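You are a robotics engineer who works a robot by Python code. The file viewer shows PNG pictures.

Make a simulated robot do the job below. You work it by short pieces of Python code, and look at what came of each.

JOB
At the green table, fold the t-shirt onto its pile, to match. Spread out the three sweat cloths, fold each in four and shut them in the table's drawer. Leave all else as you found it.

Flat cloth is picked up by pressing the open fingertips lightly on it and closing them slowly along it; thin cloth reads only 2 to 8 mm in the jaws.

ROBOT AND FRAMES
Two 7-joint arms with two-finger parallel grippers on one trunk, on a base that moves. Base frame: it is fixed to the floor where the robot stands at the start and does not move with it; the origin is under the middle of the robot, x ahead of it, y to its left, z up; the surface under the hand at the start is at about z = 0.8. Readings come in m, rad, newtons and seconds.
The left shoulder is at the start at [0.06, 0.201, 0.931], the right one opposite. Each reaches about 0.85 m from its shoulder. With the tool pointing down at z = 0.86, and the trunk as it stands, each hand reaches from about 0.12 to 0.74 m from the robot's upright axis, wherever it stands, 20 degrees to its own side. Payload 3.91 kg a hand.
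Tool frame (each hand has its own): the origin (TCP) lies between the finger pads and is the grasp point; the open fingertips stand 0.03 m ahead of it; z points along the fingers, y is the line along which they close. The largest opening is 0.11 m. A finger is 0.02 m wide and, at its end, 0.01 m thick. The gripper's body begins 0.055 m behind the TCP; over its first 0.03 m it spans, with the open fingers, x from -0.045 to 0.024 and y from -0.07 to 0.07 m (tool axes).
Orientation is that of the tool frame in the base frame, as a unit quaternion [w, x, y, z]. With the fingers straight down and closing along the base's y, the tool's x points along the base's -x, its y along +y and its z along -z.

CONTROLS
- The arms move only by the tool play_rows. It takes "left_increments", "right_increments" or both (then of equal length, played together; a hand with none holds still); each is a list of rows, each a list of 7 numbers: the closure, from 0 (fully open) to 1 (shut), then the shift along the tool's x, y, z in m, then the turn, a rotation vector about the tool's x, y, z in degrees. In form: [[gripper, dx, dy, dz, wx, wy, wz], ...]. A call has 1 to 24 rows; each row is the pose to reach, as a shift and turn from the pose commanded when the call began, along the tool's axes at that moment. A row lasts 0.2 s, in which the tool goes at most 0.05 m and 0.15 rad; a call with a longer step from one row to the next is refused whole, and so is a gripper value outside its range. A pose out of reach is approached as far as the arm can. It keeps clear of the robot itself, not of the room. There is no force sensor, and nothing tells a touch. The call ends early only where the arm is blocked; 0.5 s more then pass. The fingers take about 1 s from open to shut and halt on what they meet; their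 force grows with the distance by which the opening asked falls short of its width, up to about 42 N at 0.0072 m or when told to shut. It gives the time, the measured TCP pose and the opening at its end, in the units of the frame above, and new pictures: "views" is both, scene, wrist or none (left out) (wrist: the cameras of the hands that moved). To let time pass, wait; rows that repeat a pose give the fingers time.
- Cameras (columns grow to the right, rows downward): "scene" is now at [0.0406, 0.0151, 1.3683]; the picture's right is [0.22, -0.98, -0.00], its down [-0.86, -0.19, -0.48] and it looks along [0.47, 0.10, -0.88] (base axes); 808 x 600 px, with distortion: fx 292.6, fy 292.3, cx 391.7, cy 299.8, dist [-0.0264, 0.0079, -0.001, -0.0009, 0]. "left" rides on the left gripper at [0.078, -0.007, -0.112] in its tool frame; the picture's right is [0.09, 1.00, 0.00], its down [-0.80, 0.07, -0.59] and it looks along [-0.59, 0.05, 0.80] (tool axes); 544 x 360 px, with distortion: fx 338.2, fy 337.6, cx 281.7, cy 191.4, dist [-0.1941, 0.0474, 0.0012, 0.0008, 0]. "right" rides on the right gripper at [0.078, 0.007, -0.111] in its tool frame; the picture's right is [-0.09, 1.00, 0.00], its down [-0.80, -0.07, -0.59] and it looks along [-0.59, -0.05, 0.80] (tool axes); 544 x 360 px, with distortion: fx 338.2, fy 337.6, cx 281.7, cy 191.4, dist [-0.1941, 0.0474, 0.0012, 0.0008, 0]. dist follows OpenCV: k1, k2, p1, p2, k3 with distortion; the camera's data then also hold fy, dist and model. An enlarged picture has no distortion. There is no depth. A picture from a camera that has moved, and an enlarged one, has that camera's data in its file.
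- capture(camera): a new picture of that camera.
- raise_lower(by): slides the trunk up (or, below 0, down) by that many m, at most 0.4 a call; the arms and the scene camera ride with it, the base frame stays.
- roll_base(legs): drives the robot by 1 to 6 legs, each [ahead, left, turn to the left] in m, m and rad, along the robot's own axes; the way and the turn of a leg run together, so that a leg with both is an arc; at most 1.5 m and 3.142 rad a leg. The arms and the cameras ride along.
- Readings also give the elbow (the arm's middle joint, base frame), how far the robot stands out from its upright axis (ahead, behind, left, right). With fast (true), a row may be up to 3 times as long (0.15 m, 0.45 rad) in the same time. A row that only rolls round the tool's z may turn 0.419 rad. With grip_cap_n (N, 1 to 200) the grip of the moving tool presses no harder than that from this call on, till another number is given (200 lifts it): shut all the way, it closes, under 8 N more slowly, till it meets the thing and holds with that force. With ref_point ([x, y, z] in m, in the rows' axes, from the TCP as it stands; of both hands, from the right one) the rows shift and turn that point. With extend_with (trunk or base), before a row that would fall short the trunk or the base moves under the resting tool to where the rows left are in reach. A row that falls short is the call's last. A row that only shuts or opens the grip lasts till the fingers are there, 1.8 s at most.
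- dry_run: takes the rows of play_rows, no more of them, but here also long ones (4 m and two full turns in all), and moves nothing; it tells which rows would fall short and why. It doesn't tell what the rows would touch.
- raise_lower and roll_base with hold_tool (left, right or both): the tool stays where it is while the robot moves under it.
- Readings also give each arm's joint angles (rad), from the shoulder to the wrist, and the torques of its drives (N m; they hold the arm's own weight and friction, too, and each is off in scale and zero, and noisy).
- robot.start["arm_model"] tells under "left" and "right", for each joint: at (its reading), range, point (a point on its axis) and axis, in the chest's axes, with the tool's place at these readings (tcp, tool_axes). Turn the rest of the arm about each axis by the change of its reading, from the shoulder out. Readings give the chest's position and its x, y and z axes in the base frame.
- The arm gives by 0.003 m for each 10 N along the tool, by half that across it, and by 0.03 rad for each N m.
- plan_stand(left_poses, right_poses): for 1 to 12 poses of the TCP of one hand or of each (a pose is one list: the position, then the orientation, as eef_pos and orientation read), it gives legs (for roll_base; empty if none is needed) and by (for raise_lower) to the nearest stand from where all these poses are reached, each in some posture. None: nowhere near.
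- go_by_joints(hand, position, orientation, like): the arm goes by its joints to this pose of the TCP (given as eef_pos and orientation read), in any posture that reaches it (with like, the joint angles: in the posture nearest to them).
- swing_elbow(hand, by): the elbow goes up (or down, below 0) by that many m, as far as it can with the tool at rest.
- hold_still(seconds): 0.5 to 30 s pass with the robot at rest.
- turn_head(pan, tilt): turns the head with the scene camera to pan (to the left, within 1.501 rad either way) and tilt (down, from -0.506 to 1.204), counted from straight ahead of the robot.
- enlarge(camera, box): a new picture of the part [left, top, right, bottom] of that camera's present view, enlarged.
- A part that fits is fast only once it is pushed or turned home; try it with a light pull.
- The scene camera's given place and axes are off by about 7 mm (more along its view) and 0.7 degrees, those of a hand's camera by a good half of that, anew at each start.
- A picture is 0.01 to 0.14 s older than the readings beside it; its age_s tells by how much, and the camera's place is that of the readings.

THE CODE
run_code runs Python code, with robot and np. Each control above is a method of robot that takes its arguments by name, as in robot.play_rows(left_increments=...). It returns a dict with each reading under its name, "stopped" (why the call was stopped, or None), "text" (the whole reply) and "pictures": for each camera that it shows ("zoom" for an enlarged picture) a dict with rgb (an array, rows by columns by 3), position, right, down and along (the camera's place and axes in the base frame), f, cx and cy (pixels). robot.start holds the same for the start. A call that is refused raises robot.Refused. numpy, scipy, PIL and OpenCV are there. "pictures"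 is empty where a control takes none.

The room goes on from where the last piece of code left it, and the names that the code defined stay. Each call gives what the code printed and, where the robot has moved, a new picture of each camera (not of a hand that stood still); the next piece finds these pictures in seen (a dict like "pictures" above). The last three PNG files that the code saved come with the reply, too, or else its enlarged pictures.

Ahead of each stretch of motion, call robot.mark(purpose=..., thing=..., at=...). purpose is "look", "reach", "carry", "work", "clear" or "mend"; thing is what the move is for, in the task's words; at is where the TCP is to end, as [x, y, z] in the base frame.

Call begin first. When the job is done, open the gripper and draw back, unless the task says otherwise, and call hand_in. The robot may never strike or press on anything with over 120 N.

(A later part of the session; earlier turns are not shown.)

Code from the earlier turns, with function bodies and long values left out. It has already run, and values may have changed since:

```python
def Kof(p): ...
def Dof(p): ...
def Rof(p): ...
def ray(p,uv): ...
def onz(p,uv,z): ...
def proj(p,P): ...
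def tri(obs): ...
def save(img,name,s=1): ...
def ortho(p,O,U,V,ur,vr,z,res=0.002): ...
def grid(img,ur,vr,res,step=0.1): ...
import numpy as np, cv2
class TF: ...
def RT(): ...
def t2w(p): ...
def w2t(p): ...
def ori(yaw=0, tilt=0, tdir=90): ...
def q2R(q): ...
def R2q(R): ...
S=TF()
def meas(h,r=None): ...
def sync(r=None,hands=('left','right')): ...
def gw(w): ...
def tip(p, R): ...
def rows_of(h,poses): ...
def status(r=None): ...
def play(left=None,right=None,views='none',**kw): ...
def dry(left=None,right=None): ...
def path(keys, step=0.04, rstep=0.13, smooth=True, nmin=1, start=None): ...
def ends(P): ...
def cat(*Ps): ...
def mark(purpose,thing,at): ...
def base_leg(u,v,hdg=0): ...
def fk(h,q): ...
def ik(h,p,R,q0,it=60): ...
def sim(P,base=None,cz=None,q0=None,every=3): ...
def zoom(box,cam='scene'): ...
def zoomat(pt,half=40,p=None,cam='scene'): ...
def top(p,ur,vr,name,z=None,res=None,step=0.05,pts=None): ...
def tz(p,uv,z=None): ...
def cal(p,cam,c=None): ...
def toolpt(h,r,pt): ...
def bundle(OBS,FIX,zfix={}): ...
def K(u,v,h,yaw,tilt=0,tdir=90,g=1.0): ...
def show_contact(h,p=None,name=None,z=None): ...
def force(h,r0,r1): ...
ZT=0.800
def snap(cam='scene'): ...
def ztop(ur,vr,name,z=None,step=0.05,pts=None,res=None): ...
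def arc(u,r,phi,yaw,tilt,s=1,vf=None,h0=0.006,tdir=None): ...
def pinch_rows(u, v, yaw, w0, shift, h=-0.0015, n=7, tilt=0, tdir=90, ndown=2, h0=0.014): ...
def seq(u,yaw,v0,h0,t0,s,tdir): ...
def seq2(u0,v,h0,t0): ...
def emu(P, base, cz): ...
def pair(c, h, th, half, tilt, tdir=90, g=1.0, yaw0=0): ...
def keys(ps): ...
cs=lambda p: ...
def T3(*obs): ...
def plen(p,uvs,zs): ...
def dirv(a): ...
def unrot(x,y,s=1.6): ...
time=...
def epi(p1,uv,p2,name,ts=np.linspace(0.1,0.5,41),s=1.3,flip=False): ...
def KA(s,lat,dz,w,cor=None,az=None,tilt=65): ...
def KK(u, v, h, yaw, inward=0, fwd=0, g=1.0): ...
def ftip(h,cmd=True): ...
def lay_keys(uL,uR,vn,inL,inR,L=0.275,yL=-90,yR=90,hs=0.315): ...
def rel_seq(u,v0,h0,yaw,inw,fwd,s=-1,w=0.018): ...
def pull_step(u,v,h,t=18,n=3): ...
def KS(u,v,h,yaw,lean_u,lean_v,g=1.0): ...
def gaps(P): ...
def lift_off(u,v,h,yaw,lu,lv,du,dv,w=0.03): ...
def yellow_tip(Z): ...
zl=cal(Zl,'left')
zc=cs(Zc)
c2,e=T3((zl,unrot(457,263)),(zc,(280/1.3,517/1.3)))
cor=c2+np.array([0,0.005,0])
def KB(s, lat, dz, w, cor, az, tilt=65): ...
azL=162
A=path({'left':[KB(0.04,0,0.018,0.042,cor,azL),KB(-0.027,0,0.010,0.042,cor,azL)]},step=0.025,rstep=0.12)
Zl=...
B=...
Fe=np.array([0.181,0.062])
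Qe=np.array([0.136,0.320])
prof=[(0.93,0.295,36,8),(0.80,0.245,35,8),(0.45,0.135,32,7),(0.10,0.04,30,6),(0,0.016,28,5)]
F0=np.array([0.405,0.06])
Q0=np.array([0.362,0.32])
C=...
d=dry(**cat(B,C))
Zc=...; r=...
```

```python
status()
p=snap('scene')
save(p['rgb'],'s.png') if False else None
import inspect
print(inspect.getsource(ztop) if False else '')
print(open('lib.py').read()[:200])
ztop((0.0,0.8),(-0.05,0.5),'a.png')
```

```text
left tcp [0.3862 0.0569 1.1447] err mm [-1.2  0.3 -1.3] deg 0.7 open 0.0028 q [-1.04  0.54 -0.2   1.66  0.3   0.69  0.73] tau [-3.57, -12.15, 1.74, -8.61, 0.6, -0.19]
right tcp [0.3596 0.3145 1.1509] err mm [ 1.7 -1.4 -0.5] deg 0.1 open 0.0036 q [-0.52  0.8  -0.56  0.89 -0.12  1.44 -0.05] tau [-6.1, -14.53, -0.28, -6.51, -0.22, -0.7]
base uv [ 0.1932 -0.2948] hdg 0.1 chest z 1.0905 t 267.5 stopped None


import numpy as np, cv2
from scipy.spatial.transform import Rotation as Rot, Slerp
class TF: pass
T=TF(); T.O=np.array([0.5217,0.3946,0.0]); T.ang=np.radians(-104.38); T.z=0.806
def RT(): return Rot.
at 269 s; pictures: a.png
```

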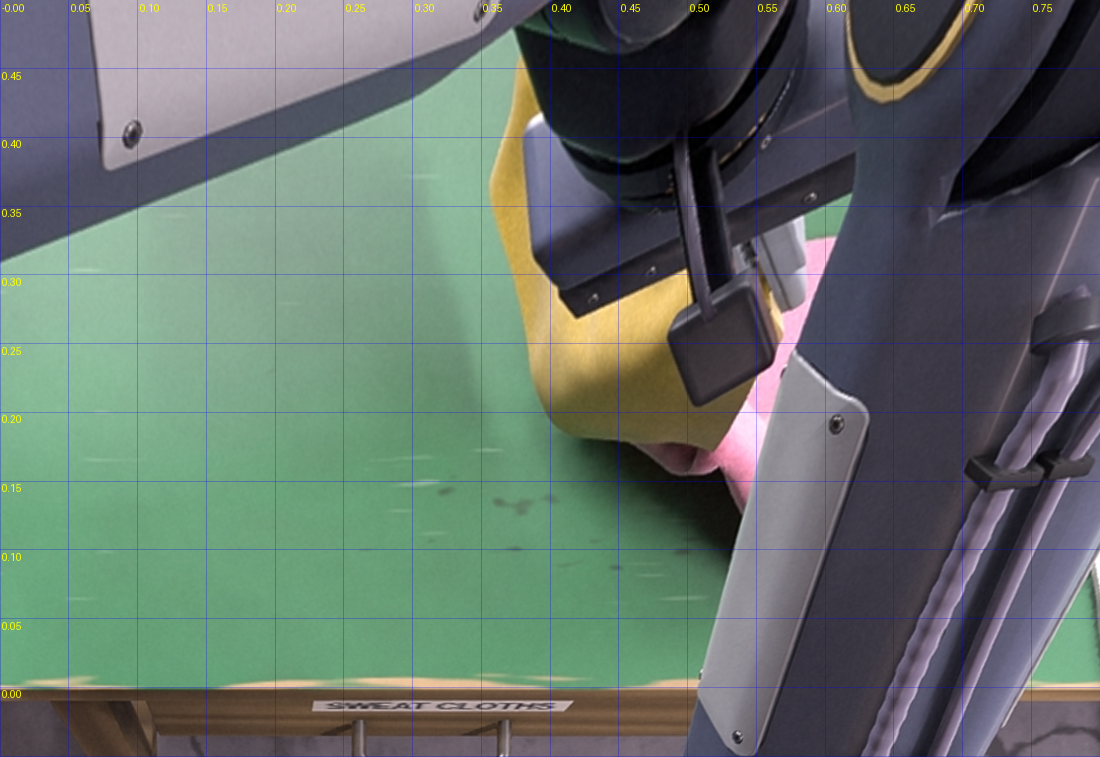

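```python
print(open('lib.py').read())
print({k:len(v) for k,v in C.items()})
from PIL import Image
a=snap('left'); b=snap('right')
Image.fromarray(np.vstack([a['rgb'],b['rgb']])).save('w.png')
s=snap('scene'); Image.fromarray(s['rgb']).save('s.png')
```

```text
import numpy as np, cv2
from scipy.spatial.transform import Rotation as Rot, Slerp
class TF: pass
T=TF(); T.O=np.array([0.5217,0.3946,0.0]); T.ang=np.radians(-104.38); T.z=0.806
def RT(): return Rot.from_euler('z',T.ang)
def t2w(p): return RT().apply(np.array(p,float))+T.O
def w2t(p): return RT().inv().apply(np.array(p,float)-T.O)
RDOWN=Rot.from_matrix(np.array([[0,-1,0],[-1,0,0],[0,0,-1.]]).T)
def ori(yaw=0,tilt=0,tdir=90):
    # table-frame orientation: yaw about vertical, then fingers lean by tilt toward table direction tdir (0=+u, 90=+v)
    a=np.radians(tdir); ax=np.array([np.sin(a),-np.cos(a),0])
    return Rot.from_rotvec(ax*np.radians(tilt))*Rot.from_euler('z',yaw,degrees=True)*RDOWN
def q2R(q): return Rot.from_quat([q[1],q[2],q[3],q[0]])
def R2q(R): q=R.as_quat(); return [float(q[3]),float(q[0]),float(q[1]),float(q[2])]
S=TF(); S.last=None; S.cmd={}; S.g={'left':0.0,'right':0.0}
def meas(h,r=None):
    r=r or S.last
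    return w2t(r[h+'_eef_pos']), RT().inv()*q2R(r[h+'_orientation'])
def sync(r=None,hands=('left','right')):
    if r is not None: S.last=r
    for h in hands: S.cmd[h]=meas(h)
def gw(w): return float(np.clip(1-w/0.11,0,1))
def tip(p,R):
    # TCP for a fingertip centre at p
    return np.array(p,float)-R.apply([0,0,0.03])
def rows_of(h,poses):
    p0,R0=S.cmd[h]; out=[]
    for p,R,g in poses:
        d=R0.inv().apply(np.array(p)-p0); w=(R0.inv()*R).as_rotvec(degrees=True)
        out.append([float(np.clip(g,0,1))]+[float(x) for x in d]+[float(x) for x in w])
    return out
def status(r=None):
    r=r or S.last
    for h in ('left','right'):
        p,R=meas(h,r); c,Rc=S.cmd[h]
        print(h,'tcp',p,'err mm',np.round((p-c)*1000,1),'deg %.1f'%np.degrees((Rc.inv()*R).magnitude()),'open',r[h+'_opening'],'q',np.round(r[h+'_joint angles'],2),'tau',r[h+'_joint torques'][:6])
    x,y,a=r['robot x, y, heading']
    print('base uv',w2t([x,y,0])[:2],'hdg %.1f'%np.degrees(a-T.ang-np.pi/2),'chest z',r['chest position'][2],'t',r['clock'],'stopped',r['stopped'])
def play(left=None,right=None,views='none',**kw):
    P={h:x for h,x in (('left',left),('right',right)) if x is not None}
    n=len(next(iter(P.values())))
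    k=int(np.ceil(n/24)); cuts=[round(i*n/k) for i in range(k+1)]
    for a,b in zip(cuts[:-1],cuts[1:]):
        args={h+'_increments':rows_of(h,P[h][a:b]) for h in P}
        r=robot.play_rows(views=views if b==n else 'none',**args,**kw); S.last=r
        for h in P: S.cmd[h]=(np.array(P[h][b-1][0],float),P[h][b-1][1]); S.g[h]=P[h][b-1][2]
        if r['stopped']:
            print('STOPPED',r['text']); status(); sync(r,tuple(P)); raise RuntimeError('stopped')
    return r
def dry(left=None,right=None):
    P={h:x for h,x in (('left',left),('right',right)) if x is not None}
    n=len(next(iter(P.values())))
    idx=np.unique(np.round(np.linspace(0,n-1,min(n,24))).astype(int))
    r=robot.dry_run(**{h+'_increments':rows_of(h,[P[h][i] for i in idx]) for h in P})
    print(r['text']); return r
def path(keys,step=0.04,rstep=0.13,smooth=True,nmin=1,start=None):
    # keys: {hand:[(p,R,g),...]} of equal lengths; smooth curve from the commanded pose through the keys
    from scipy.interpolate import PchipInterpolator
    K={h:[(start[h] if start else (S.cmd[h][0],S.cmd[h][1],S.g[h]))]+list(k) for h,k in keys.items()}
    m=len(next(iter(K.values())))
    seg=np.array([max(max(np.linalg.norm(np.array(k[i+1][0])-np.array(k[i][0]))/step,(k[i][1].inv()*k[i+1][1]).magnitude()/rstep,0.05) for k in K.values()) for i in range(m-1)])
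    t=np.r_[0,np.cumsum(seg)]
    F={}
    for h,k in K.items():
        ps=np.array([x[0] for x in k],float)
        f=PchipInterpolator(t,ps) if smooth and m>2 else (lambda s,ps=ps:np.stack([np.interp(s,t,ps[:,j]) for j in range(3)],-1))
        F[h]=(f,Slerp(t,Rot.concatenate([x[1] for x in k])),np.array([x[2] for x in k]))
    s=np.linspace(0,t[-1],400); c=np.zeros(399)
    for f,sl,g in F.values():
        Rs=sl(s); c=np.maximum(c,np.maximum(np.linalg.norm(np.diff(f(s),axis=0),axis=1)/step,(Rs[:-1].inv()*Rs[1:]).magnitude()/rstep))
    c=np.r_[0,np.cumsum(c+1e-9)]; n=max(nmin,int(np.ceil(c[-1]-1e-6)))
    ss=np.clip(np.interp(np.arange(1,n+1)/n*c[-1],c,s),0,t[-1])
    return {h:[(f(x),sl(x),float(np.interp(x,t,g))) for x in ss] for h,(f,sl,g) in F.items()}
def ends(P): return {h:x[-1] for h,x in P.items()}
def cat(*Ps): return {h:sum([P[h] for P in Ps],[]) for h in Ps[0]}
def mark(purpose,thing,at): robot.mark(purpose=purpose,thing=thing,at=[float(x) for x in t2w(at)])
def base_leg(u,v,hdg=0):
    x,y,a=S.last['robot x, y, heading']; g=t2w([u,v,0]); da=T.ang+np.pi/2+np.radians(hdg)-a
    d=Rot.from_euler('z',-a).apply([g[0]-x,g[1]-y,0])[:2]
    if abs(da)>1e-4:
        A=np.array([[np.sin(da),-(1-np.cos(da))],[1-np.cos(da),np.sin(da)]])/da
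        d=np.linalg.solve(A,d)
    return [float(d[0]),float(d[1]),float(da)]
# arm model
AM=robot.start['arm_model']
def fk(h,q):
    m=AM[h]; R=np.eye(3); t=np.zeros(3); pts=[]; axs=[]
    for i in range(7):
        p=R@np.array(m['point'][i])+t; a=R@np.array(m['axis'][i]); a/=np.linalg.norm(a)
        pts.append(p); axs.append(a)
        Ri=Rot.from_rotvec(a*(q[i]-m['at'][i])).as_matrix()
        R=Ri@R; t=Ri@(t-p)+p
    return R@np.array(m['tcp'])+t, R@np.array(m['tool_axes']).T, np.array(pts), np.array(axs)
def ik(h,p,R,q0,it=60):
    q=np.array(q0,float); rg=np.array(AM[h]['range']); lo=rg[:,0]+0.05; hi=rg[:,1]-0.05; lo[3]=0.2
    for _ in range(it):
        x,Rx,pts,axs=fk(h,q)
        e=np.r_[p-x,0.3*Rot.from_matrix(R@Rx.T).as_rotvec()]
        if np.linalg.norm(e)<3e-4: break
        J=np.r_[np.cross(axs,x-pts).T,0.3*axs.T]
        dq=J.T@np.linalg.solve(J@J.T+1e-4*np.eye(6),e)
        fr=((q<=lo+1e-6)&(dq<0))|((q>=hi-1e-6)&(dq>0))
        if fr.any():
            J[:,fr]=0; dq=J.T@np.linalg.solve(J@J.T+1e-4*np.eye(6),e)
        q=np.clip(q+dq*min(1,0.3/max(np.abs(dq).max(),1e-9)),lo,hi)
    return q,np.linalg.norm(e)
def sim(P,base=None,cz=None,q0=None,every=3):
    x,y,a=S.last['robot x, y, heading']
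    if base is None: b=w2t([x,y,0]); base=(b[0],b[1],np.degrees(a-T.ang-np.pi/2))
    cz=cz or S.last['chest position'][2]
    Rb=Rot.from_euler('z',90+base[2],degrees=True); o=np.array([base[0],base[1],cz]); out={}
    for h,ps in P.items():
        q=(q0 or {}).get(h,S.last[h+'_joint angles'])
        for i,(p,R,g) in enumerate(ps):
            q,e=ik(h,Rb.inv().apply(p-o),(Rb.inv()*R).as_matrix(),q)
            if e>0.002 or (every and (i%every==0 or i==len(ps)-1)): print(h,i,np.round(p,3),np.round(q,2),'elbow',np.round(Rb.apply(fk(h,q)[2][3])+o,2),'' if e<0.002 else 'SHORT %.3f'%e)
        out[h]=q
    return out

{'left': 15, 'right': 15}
at 269 s; pictures: w.png, s.png
```

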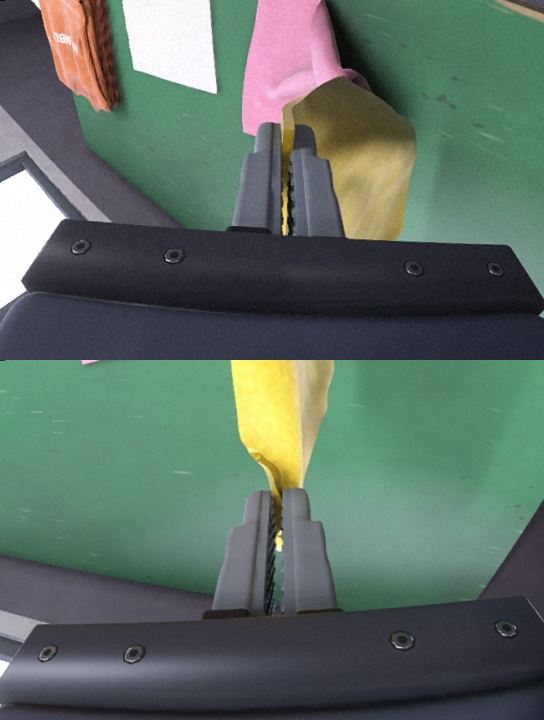

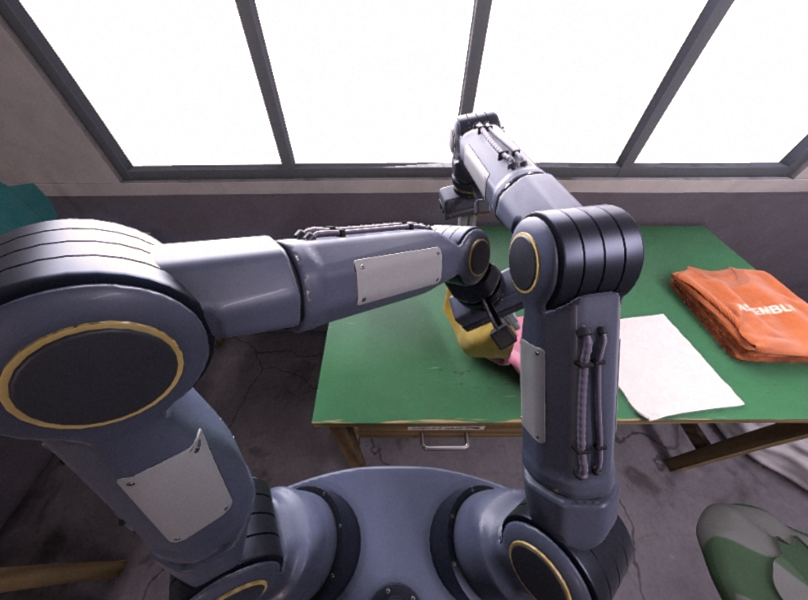

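```python
for h in C:
    for p,R,g in C[h]:
        t=p+R.apply([0,0,0.03]); z=R.apply([0,0,1])
        print(h,np.round(t-[0,0,ZT],3),np.round(np.degrees(np.arcsin(z[:2])),0),g)
```

```text
left [0.392 0.06  0.3  ] [36.  6.] 1.0
left [0.38  0.06  0.278] [36.  6.] 1.0
left [0.367 0.06  0.256] [35.  7.] 1.0
left [0.354 0.06  0.235] [35.  7.] 1.0
left [0.34  0.061 0.214] [34.  7.] 1.0
left [0.325 0.061 0.193] [34.  7.] 1.0
left [0.31  0.061 0.172] [33.  7.] 1.0
left [0.295 0.061 0.152] [32.  7.] 1.0
left [0.28  0.061 0.132] [32.  7.] 1.0
left [0.264 0.061 0.112] [32.  7.] 1.0
left [0.248 0.061 0.092] [31.  7.] 1.0
left [0.232 0.062 0.073] [31.  7.] 1.0
left [0.215 0.062 0.054] [30.  7.] 1.0
left [0.198 0.062 0.035] [30.  7.] 1.0
left [0.181 0.062 0.016] [28.  7.] 1.0
right [0.349 0.32  0.3  ] [8. 5.] 1.0
right [0.336 0.32  0.278] [8. 4.] 1.0
right [0.324 0.32  0.256] [8. 4.] 1.0
right [0.31  0.32  0.235] [8. 4.] 1.0
right [0.296 0.32  0.214] [8. 4.] 1.0
right [0.281 0.32  0.193] [8. 4.] 1.0
right [0.266 0.32  0.172] [7. 4.] 1.0
right [0.251 0.32  0.152] [7. 4.] 1.0
right [0.235 0.32  0.132] [7. 4.] 1.0
right [0.22  0.32  0.112] [7. 4.] 1.0
right [0.204 0.32  0.092] [7. 4.] 1.0
right [0.187 0.32  0.073] [6. 4.] 1.0
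right [0.171 0.32  0.054] [6. 4.] 1.0
right [0.154 0.32  0.035] [6. 4.] 1.0
right [0.136 0.32  0.016] [5. 4.] 1.0
<lambda> (p)
at 269 s; pictures: none, as the robot has not moved
```

```python
mark('work','yellow sweat cloth: spread out',[0.16,0.19,ZT+0.045])
r=play(**C); status()
ztop((0.0,0.8),(-0.05,0.5),'a.png')
```

```text
left tcp [0.1653 0.0628 0.8414] err mm [-1.6  4.5 -0.8] deg 0.8 open 0.0028 q [ 0.    0.87  0.2   2.22  0.26 -0.08 -0.07] tau [-4.76, -13.52, 2.39, -2.92, 0.18, 0.28]
right tcp [0.1343 0.3171 0.8456] err mm [ 0.9 -0.8 -0.2] deg 0.2 open 0.0036 q [-0.59  1.47 -0.44  0.73  0.02  1.1   0.31] tau [-6.1, -19.66, -0.22, -5.76, -0.07, -0.05]
base uv [ 0.1932 -0.2948] hdg 0.1 chest z 1.0896 t 272.1 stopped None
at 272 s; pictures: scene, right, left, a.png
```

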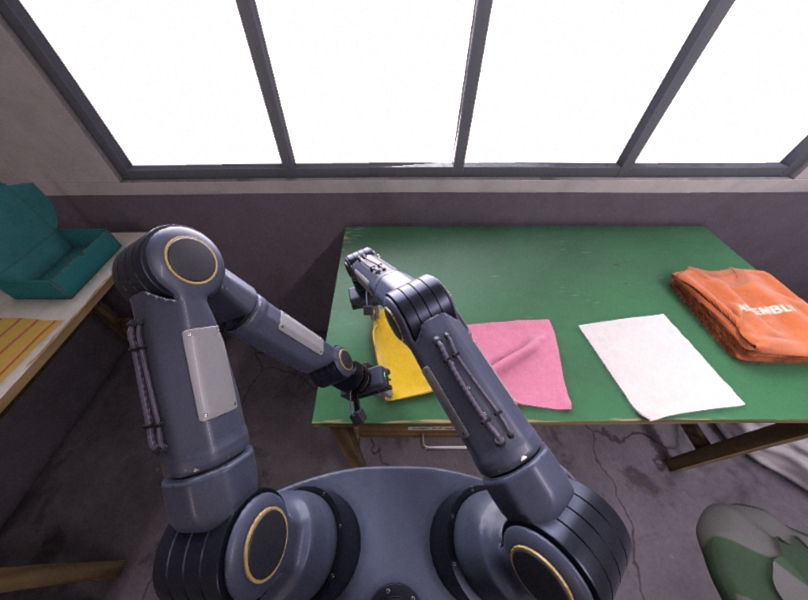

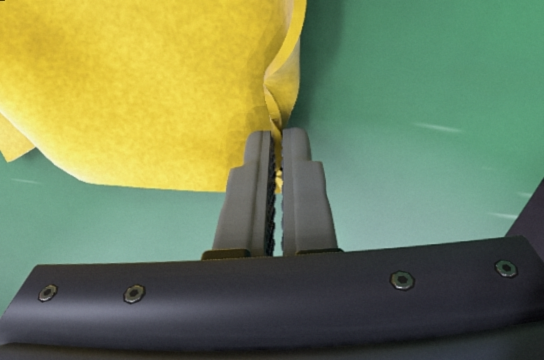

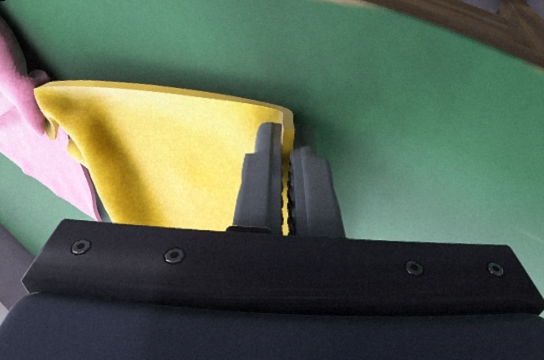

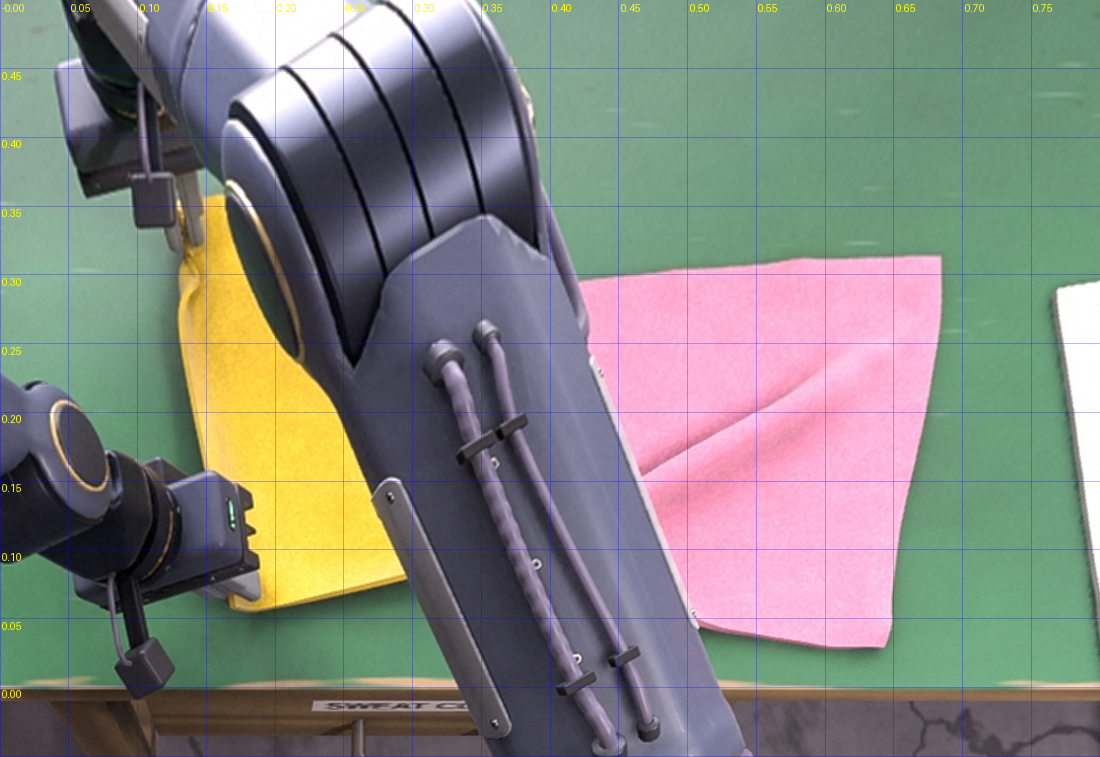

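```python
from PIL import Image
a=zoom([0,0,240,240],'left'); b=zoom([0,0,300,240],'right')
Image.fromarray(a['rgb']).save('a.png'); Image.fromarray(b['rgb']).save('b.png')
pl=cal(snap('left'),'left'); pr=cal(snap('right'),'right')
for uv in [(35,90),(45,130),(75,160),(108,222),(0,155),(100,218)]: print('L',uv,tz(pl,uv))
for uv in [(0,145),(8,162),(36,148),(80,182),(225,191)]: print('R',uv,tz(pr,uv))
```

```text
L (35, 90) [0.4546 0.1351 0.803 ]
L (45, 130) [0.4615 0.1853 0.803 ]
L (75, 160) [0.4112 0.2017 0.803 ]
L (108, 222) [0.3812 0.2774 0.803 ]
L (0, 155) [0.6878 0.3291 0.803 ]
L (100, 218) [0.397  0.2817 0.803 ]
R (0, 145) [0.3102 0.3428 0.803 ]
R (8, 162) [0.3102 0.3558 0.803 ]
R (36, 148) [0.2812 0.3423 0.803 ]
R (80, 182) [0.257  0.3649 0.803 ]
R (225, 191) [0.1645 0.3577 0.803 ]
at 272 s; pictures: a.png, b.png
```

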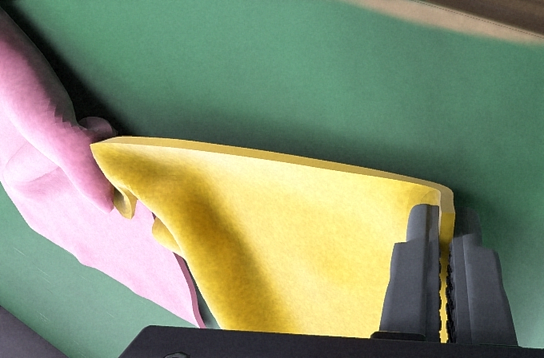

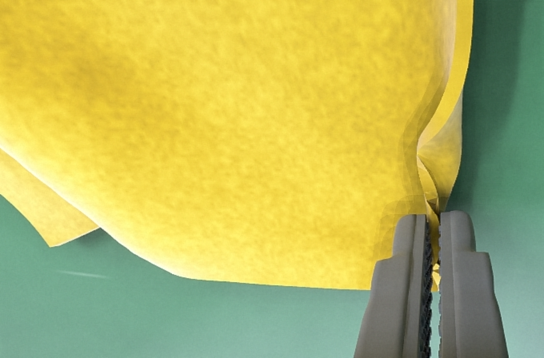

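```python
def showk(L):
    for p,R,g in L:
        t=p+R.apply([0,0,0.03]); z=R.apply([0,0,1]); y=R.apply([0,1,0])
        print(np.round(t-[0,0,ZT],3),np.round(np.degrees(np.arcsin(z[:2])),0),'y',np.round(y,2),round(g,3))
showk([S.cmd['left']+(1,),S.cmd['right']+(1,)])
showk(lift_off(0.181,0.062,0.016,8,28,8,-0.01,0))
showk([KK(0.181,0.062,0.016,8,28,8)])
showk(lift_off(0.136,0.32,0.016,10,5,4,-0.01,0))
```

```text
[0.181 0.062 0.016] [28.  7.] y [-0.87 -0.07 -0.48] 1
[0.136 0.32  0.016] [5. 4.] y [-0.98 -0.17 -0.1 ] 1
[0.18  0.062 0.017] [28.  7.] y [-0.87 -0.07 -0.48] 0.909
[0.18  0.062 0.019] [28.  7.] y [-0.87 -0.07 -0.48] 0.8
[0.178 0.062 0.024] [28.  7.] y [-0.87 -0.07 -0.48] 0.727
[0.174 0.062 0.038] [28.  7.] y [-0.87 -0.07 -0.48] 0.727
[0.171 0.062 0.061] [28.  7.] y [-0.87 -0.07 -0.48] 0.727
[0.181 0.062 0.016] [28.  7.] y [-0.87 -0.07 -0.48] 1.0
[0.136 0.32  0.017] [5. 4.] y [-0.98 -0.17 -0.1 ] 0.909
[0.134 0.32  0.019] [5. 4.] y [-0.98 -0.17 -0.1 ] 0.8
[0.132 0.32  0.024] [5. 4.] y [-0.98 -0.17 -0.1 ] 0.727
[0.129 0.32  0.038] [5. 4.] y [-0.98 -0.17 -0.1 ] 0.727
[0.126 0.32  0.061] [5. 4.] y [-0.98 -0.17 -0.1 ] 0.727
at 272 s; pictures: none, as the robot has not moved
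```

```python
A={'left':lift_off(0.181,0.062,0.016,8,28,8,-0.012,0),'right':lift_off(0.136,0.32,0.016,10,5,4,-0.012,0)}
g=gw(0.04)
B=path({'left':[KK(0.165,0.08,0.10,5,22,8,g),KK(0.17,0.14,0.15,0,12,8,g)],'right':[KK(0.17,0.32,0.13,8,3,4,g),KK(0.60,0.26,0.17,0,-10,6,g)]},step=0.045,start=ends(A))
P=cat(A,B); d=dry(**P); print(len(P['left'])); print(gaps(P))
```

```text
every row is in reach
17
[0.262 0.262 0.262 0.262 0.262 0.251 0.241 0.235 0.236 0.245 0.261 0.284 0.311 0.342 0.375 0.41  0.447]
at 272 s; pictures: scene
```

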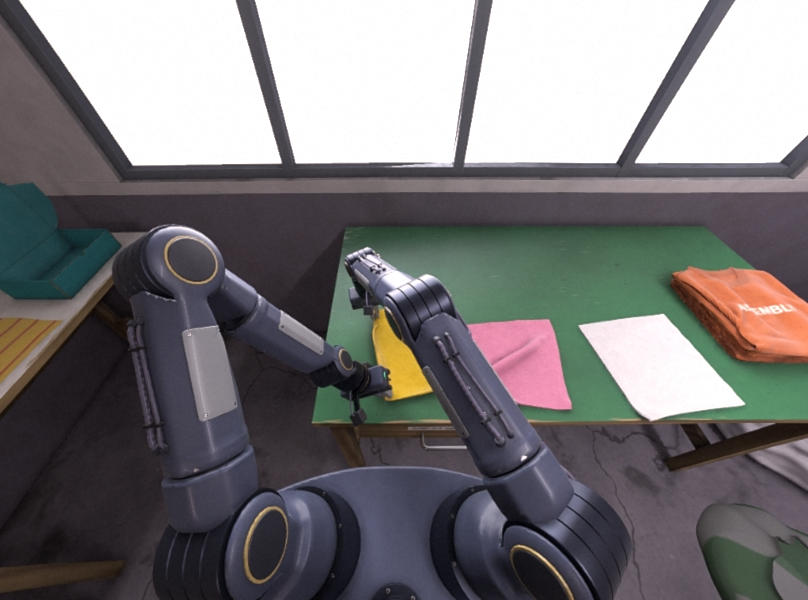

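```python
mark('clear','yellow sweat cloth',[0.60,0.26,ZT+0.2])
r=play(**P); status()
ztop((0.05,0.75),(-0.05,0.45),'a.png')
```

```text
left tcp [0.1643 0.1405 0.9789] err mm [ 0.5  4.6 -0.2] deg 0.8 open 0.0398 q [-0.72  0.61 -0.4   1.9   0.08  0.59  0.27] tau [-3.96, -11.37, 0.58, -7.08, 0.17, -0.04]
right tcp [0.6058 0.256  0.9985] err mm [ 0.6 -0.9 -0.9] deg 0.2 open 0.0397 q [ 0.17  0.68 -0.39  1.18  0.15  1.15 -0.54] tau [-5.66, -16.43, 0.5, -5.64, 0.13, -0.17]
base uv [ 0.1932 -0.2948] hdg 0.1 chest z 1.09 t 276.8 stopped None
at 277 s; pictures: scene, right, left, a.png
```

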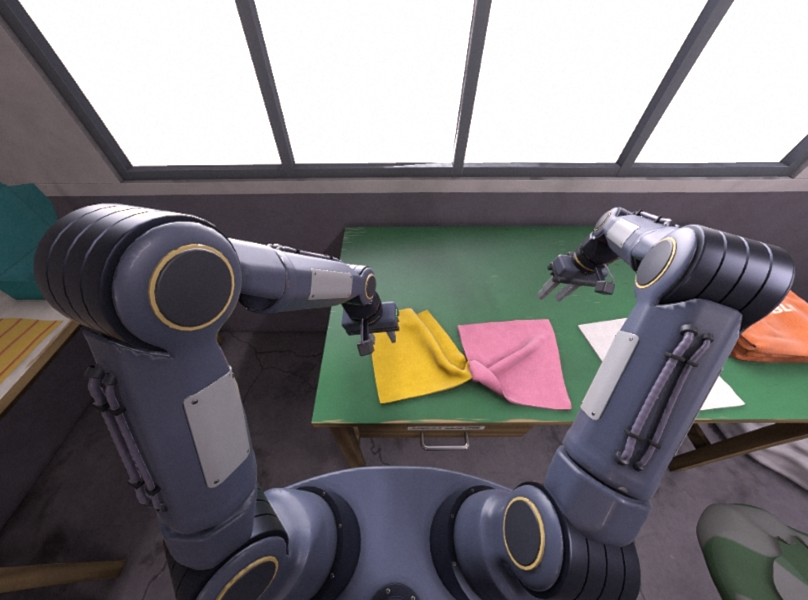

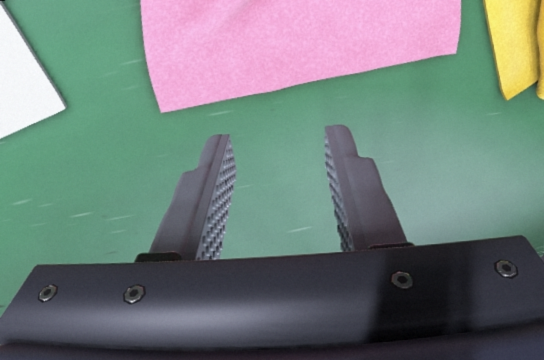

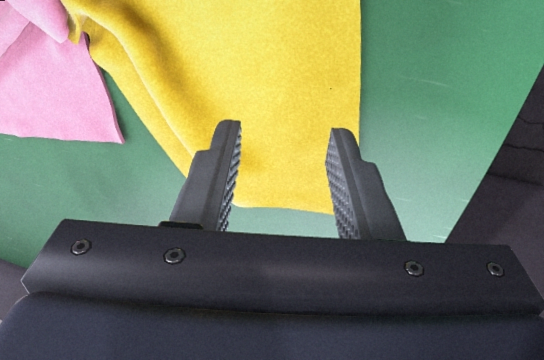

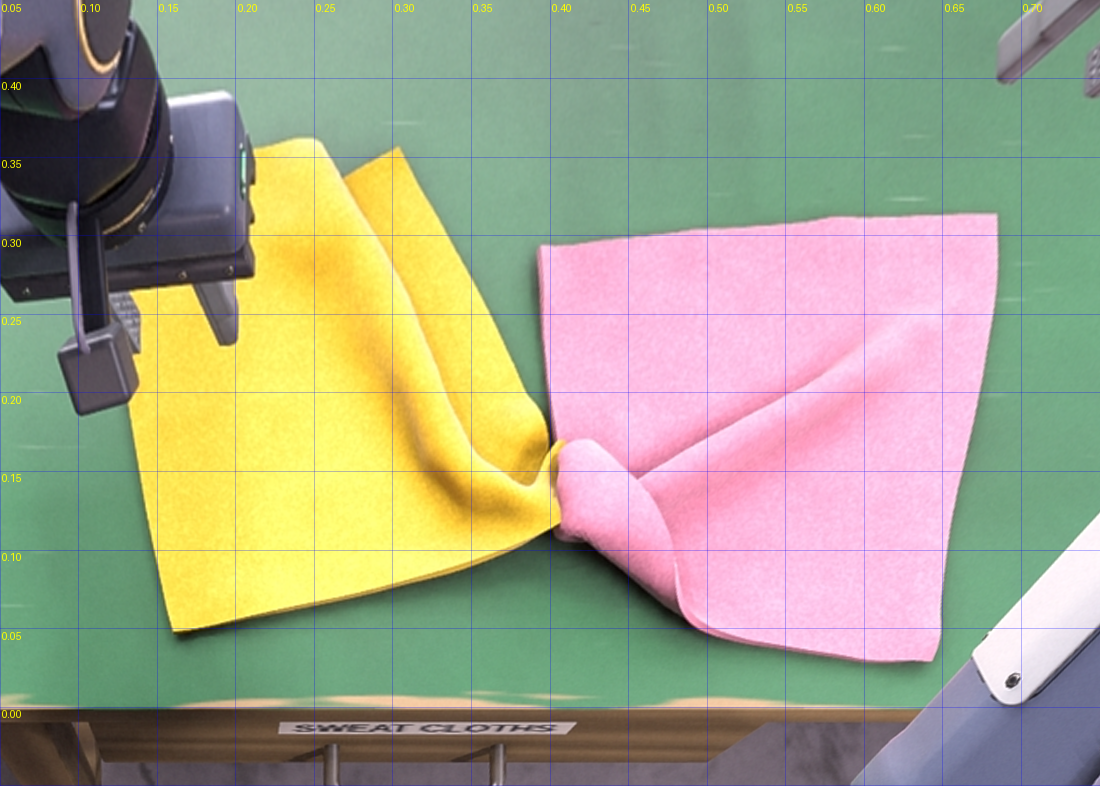

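```python
a=zoom([440,340,520,410],'scene'); b=zoom([0,0,150,110],'left')
Image.fromarray(a['rgb']).resize((1000,875),Image.BICUBIC).save('a.png'); Image.fromarray(b['rgb']).resize((1000,733),Image.BICUBIC).save('b.png')
print(a['rgb'].shape,b['rgb'].shape)
```

```text
(603, 808, 3) (358, 544, 3)
at 277 s; pictures: a.png, b.png
```

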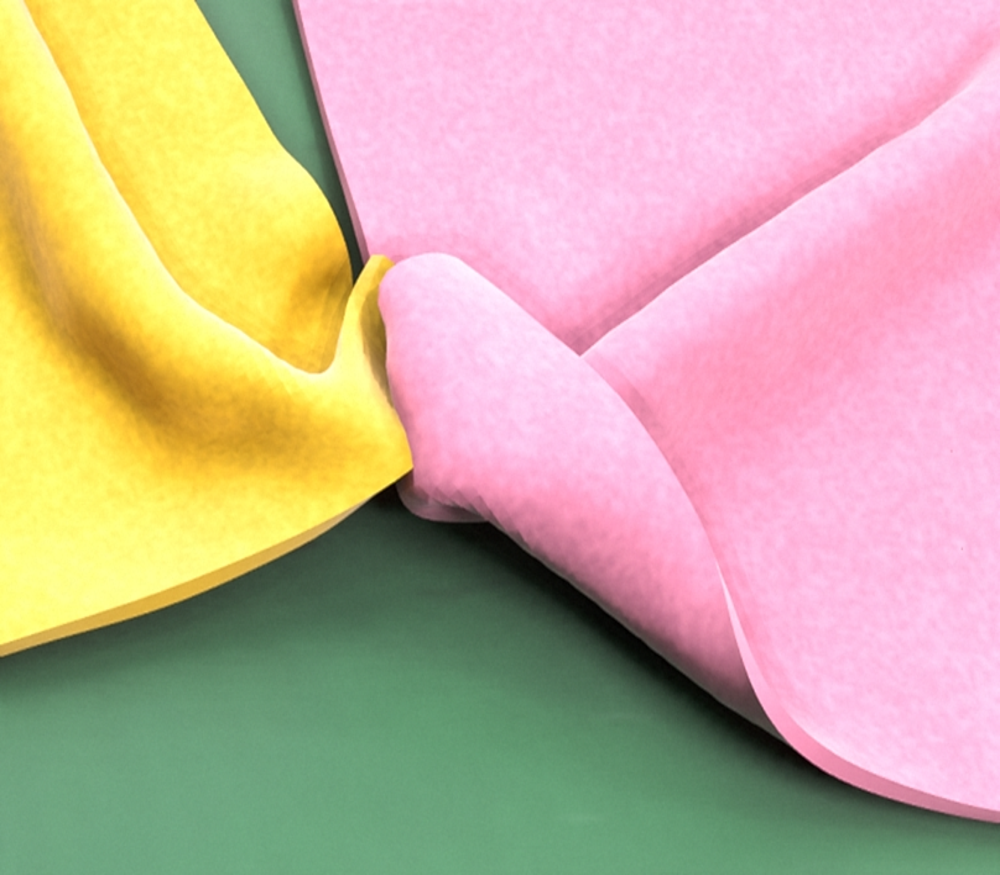

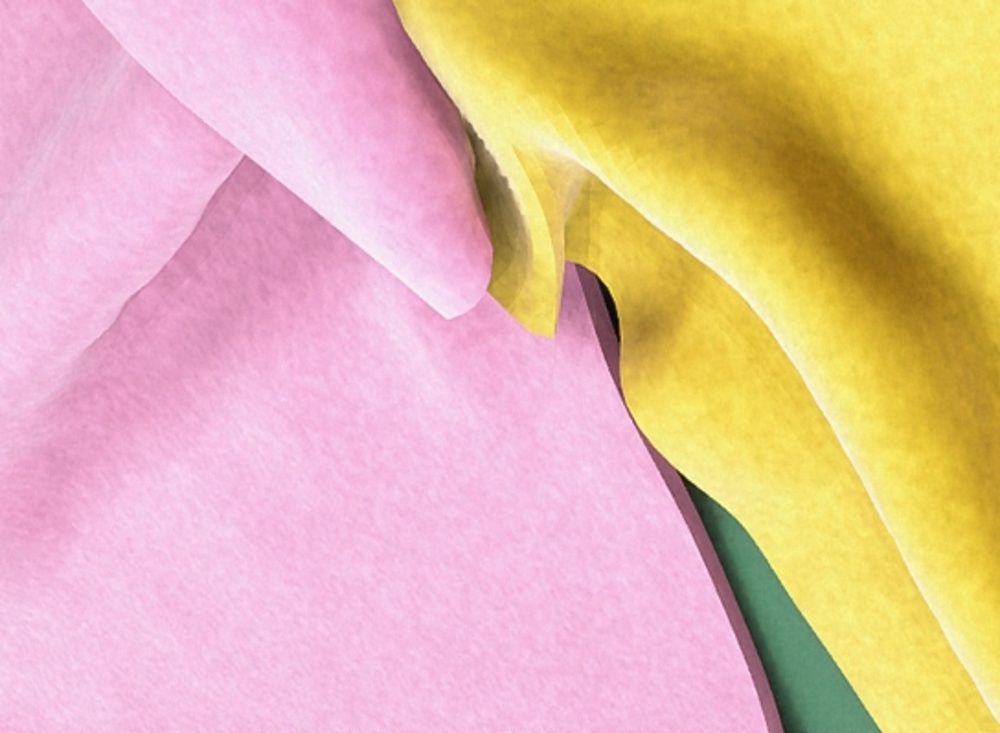

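```python
ca=cal(a,'scene'); cb=cal(b,'left')
sa=lambda x,y:(x*808/1000,y*603/875); sb=lambda x,y:(x*544/1000,y*358/733)
print('R',T3((ca,sa(378,256)),(cb,sb(553,337))))
print('B',T3((ca,sa(440,253)),(cb,sb(450,318))))
print('B2',T3((ca,sa(385,275)),(cb,sb(490,280))))
print('link',T3((ca,sa(410,440)),(cb,sb(465,125))))
for nm,q in dict(curl=(400,495),fold1=(490,520),fold2=(790,745),edge=(720,570),edge2=(600,370)).items():
    print(nm,[np.round(tz(ca,sa(*q),ZT+h)[:2],3) for h in (0.004,0.015,0.03,0.045)])
```

```text
R (array([0.4021, 0.1605, 0.8196]), array([0.1, 0.1]))
B (array([0.4159, 0.1565, 0.8279]), array([0.2, 0.2]))
B2 (array([0.3992, 0.148 , 0.8323]), array([2.3, 2.2]))
link (array([0.406 , 0.1246, 0.8141]), array([17.2, 17.2]))
curl [array([0.402, 0.111]), array([0.399, 0.106]), array([0.395, 0.098]), array([0.39 , 0.091])]
fold1 [array([0.424, 0.105]), array([0.42, 0.1 ]), array([0.416, 0.093]), array([0.411, 0.086])]
fold2 [array([0.487, 0.055]), array([0.483, 0.051]), array([0.477, 0.045]), array([0.471, 0.039])]
edge [array([0.479, 0.093]), array([0.475, 0.088]), array([0.469, 0.082]), array([0.463, 0.075])]
edge2 [array([0.46, 0.14]), array([0.456, 0.135]), array([0.45 , 0.127]), array([0.445, 0.119])]
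at 277 s; pictures: none, as the robot has not moved
```

```python
def slide(u0,v0,u1,v1,yaw,lu,lv,h=0.0,n=6,g=1.0,h0=0.016):
    # press from h0, then slide
    out=[KK(u0,v0,0.006+h,yaw,lu,lv,g),KK(u0,v0,h,yaw,lu,lv,g)]
    for i in range(1,n+1):
        s=i/n; out.append(KK(u0+(u1-u0)*s,v0+(v1-v0)*s,h,yaw,lu,lv,g))
    return out
gc=gw(0.002)
A=path({'left':[KK(0.18,0.09,0.07,0,8,8,gc),KK(0.185,0.075,0.02,0,6,8,gc)],'right':[KK(0.615,0.09,0.075,0,-6,6,gc),KK(0.62,0.055,0.02,0,-5,5,gc)]},step=0.04)
B={'left':slide(0.185,0.075,0.152,0.082,0,6,8,0.001,7,gc),'right':slide(0.62,0.055,0.687,0.055,0,-5,5,0.0005,7,gc)}
P=cat(A,B); d=dry(**P); sim(P,every=4)
```

```text
every row is in reach
left 0 [0.165 0.127 0.972] [-0.75  0.62 -0.41  1.93  0.08  0.57  0.31] elbow [ 0.02 -0.09  1.39] 
left 4 [0.175 0.089 0.906] [-0.8   0.77 -0.4   2.06  0.1   0.33  0.38] elbow [ 0.07 -0.07  1.38] 
left 8 [0.182 0.071 0.831] [-0.77  0.99 -0.35  2.07  0.13  0.12  0.41] elbow [ 0.11 -0.03  1.33] 
left 12 [0.163 0.075 0.831] [-0.71  0.97 -0.35  2.09  0.11  0.1   0.37] elbow [ 0.1  -0.03  1.33] 
left 15 [0.149 0.078 0.831] [-0.67  0.95 -0.35  2.11  0.09  0.1   0.34] elbow [ 0.08 -0.02  1.33] 
right 0 [0.607 0.221 0.99 ] [ 0.17  0.61 -0.41  1.34  0.13  1.06 -0.57] elbow [ 0.52 -0.05  1.34] 
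right 4 [0.617 0.094 0.912] [ 0.28  0.47 -0.44  1.84  0.11  0.65 -0.76] elbow [ 0.54 -0.09  1.36] 
right 8 [0.623 0.052 0.83 ] [ 0.46  0.61 -0.37  1.93  0.19  0.4  -0.92] elbow [ 0.57 -0.06  1.32] 
right 12 [0.661 0.052 0.83 ] [ 0.55  0.62 -0.35  1.83  0.19  0.47 -0.98] elbow [ 0.59 -0.07  1.31] 
right 15 [0.69  0.052 0.83 ] [ 0.61  0.64 -0.34  1.75  0.19  0.53 -1.03] elbow [ 0.6  -0.07  1.31]
at 277 s; pictures: scene
```

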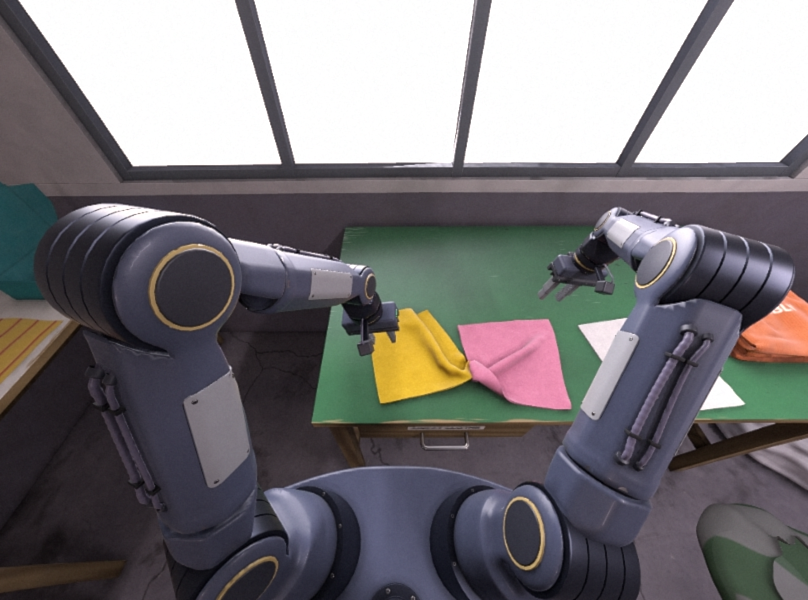

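```python
sync(hands=('left',))
mark('work','sweat cloths: spread out',[0.687,0.055,ZT+0.03])
r=play(**P); status()
ztop((0.05,0.80),(-0.05,0.45),'a.png')
```

```text
left tcp [0.1521 0.0778 0.8341] err mm [ 3.3 -0.   3.6] deg 0.8 open 0.0 q [-0.66  0.94 -0.35  2.11  0.08  0.1   0.34] tau [-0.84, -9.28, -4.12, -1.48, -0.26, 0.74]
right tcp [0.6829 0.0527 0.8331] err mm [-6.7  0.3  2.8] deg 1.0 open 0.0 q [ 0.61  0.63 -0.32  1.76  0.19  0.54 -1.03] tau [1.94, -11.24, -4.09, -5.76, -0.84, -2.61]
base uv [ 0.1931 -0.2948] hdg 0.2 chest z 1.0904 t 280.4 stopped None
at 280 s; pictures: scene, right, left, a.png
```

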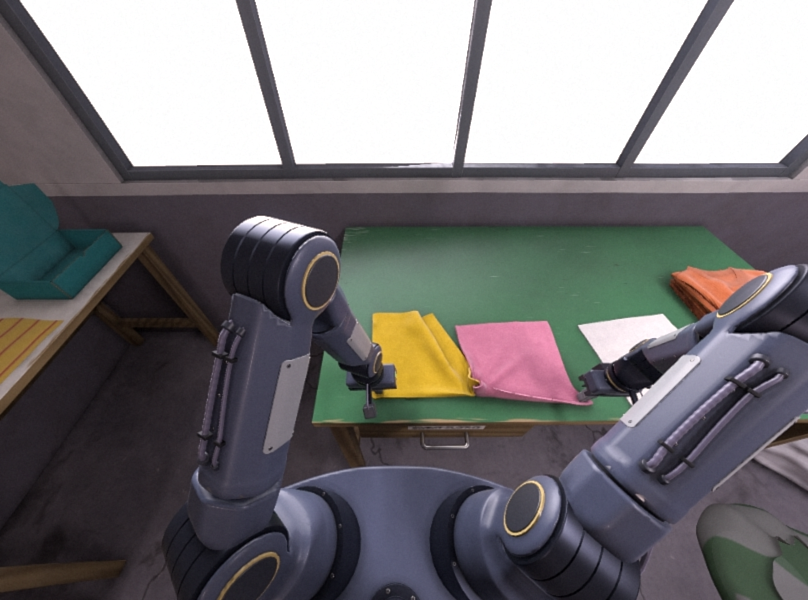

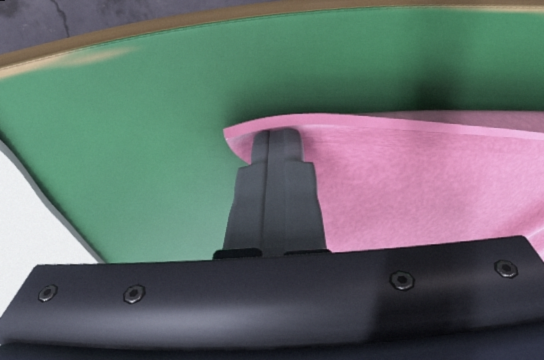

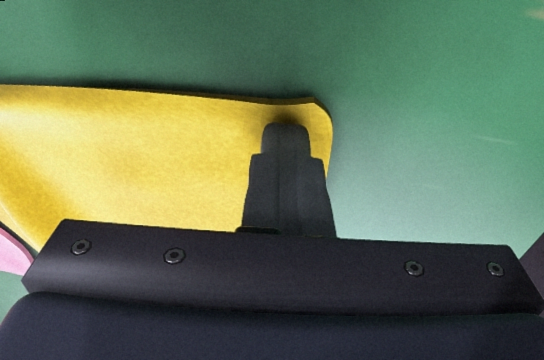

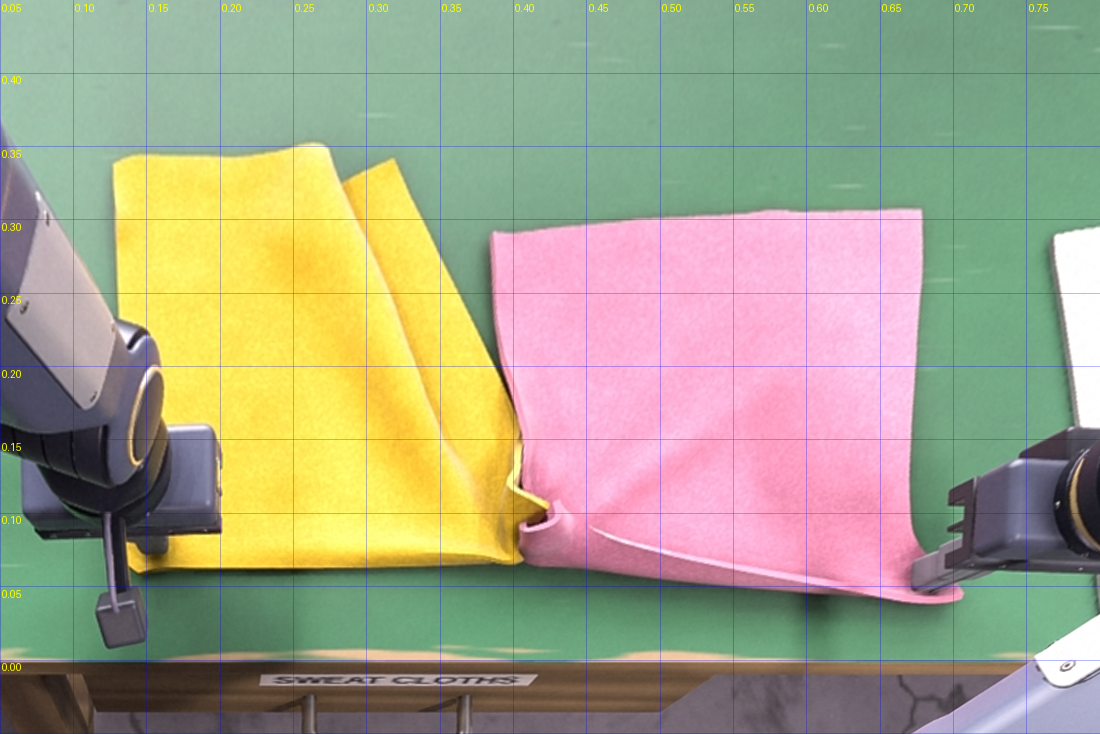

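```python
a=zoom([450,360,510,410],'scene')
Image.fromarray(a['rgb']).resize((1010,754),Image.BICUBIC).save('a.png')
```

```text
at 280 s; pictures: a.png
```

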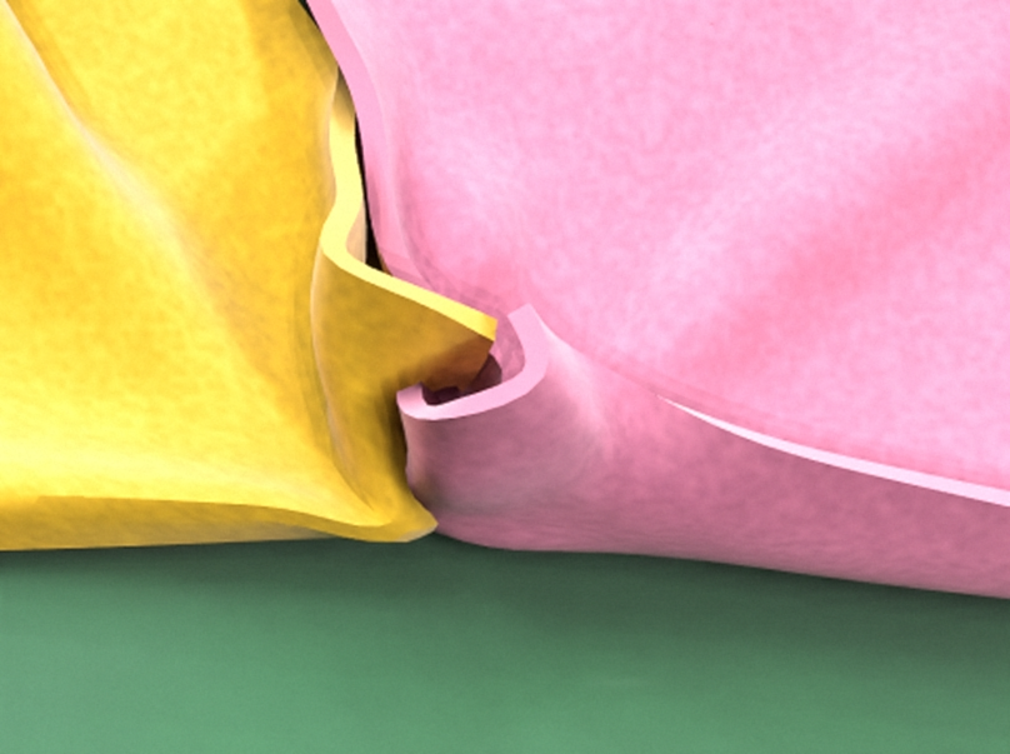

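```python
A=path({'left':[KK(0.156,0.083,0.02,0,6,8,gc),KK(0.22,0.10,0.07,0,10,8,gc),KK(0.425,0.125,0.075,0,26,10,gc)],
        'right':[KK(0.68,0.058,0.02,0,-5,5,gc),KK(0.63,0.15,0.07,0,-5,5,gc),KK(0.44,0.285,0.06,0,-12,4,gc)]},step=0.04)
d=dry(**A); sim(A,every=4); print(gaps(A))
```

```text
every row is in reach
left 0 [0.159 0.081 0.862] [-0.73  0.87 -0.38  2.1   0.09  0.19  0.36] elbow [ 0.08 -0.04  1.35] 
left 4 [0.25  0.102 0.9  ] [-0.81  0.88 -0.29  1.91  0.16  0.33  0.42] elbow [ 0.09 -0.06  1.36] 
left 8 [0.378 0.118 0.902] [-0.83  1.05 -0.15  1.64  0.24  0.31  0.47] elbow [ 0.14 -0.04  1.32] 
left 9 [0.412 0.12  0.902] [-0.85  1.1  -0.13  1.55  0.26  0.31  0.49] elbow [ 0.15 -0.04  1.31] 
right 0 [0.675 0.063 0.862] [ 0.52  0.57 -0.38  1.77  0.15  0.58 -0.95] elbow [ 0.58 -0.08  1.33] 
right 4 [0.602 0.182 0.9  ] [ 0.21  0.67 -0.41  1.56  0.13  0.77 -0.62] elbow [ 0.53 -0.03  1.32] 
right 8 [0.48  0.267 0.893] [ 0.02  0.86 -0.36  1.36  0.18  0.85 -0.38] elbow [0.47 0.02 1.3 ] 
right 9 [0.446 0.283 0.889] [-0.02  0.91 -0.35  1.32  0.19  0.86 -0.32] elbow [0.46 0.03 1.29] 
[0.511 0.479 0.445 0.401 0.35  0.298 0.247 0.202 0.17  0.161]
at 280 s; pictures: scene
```

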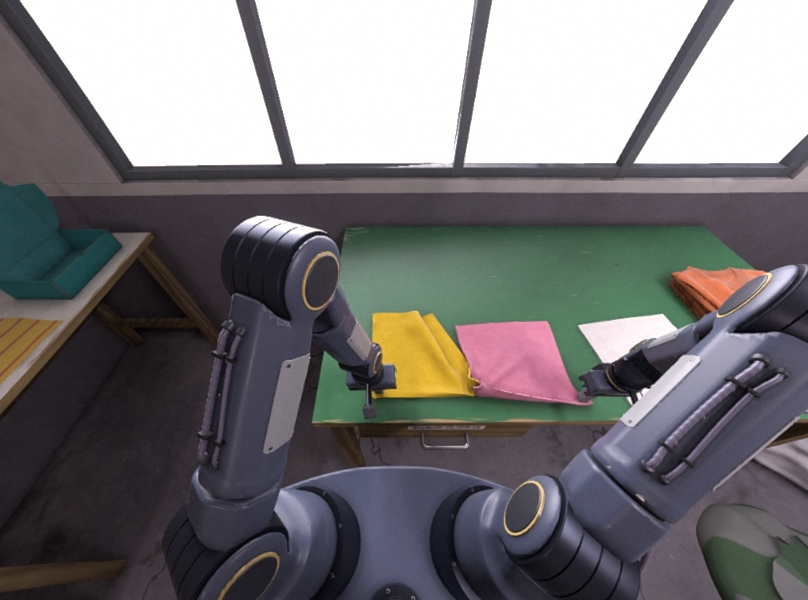

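```python
mark('reach','pink sweat cloth',[0.446,0.283,ZT+0.09])
r=play(**A); status()
```

```text
left tcp [0.4121 0.1194 0.9012] err mm [ 0.2 -0.9 -0.4] deg 0.3 open 0.0 q [-0.85  1.09 -0.13  1.57  0.25  0.3   0.5 ] tau [-4.34, -17.67, 0.96, -6.93, 0.19, -0.24]
right tcp [0.4473 0.2824 0.8892] err mm [ 1.  -0.5 -0.1] deg 0.2 open 0.0 q [-0.03  0.9  -0.35  1.33  0.19  0.85 -0.32] tau [-5.74, -16.73, 1.21, -4.8, 0.17, -0.08]
base uv [ 0.1932 -0.2948] hdg 0.2 chest z 1.09 t 283.6 stopped None
at 284 s; pictures: scene, right, left
```

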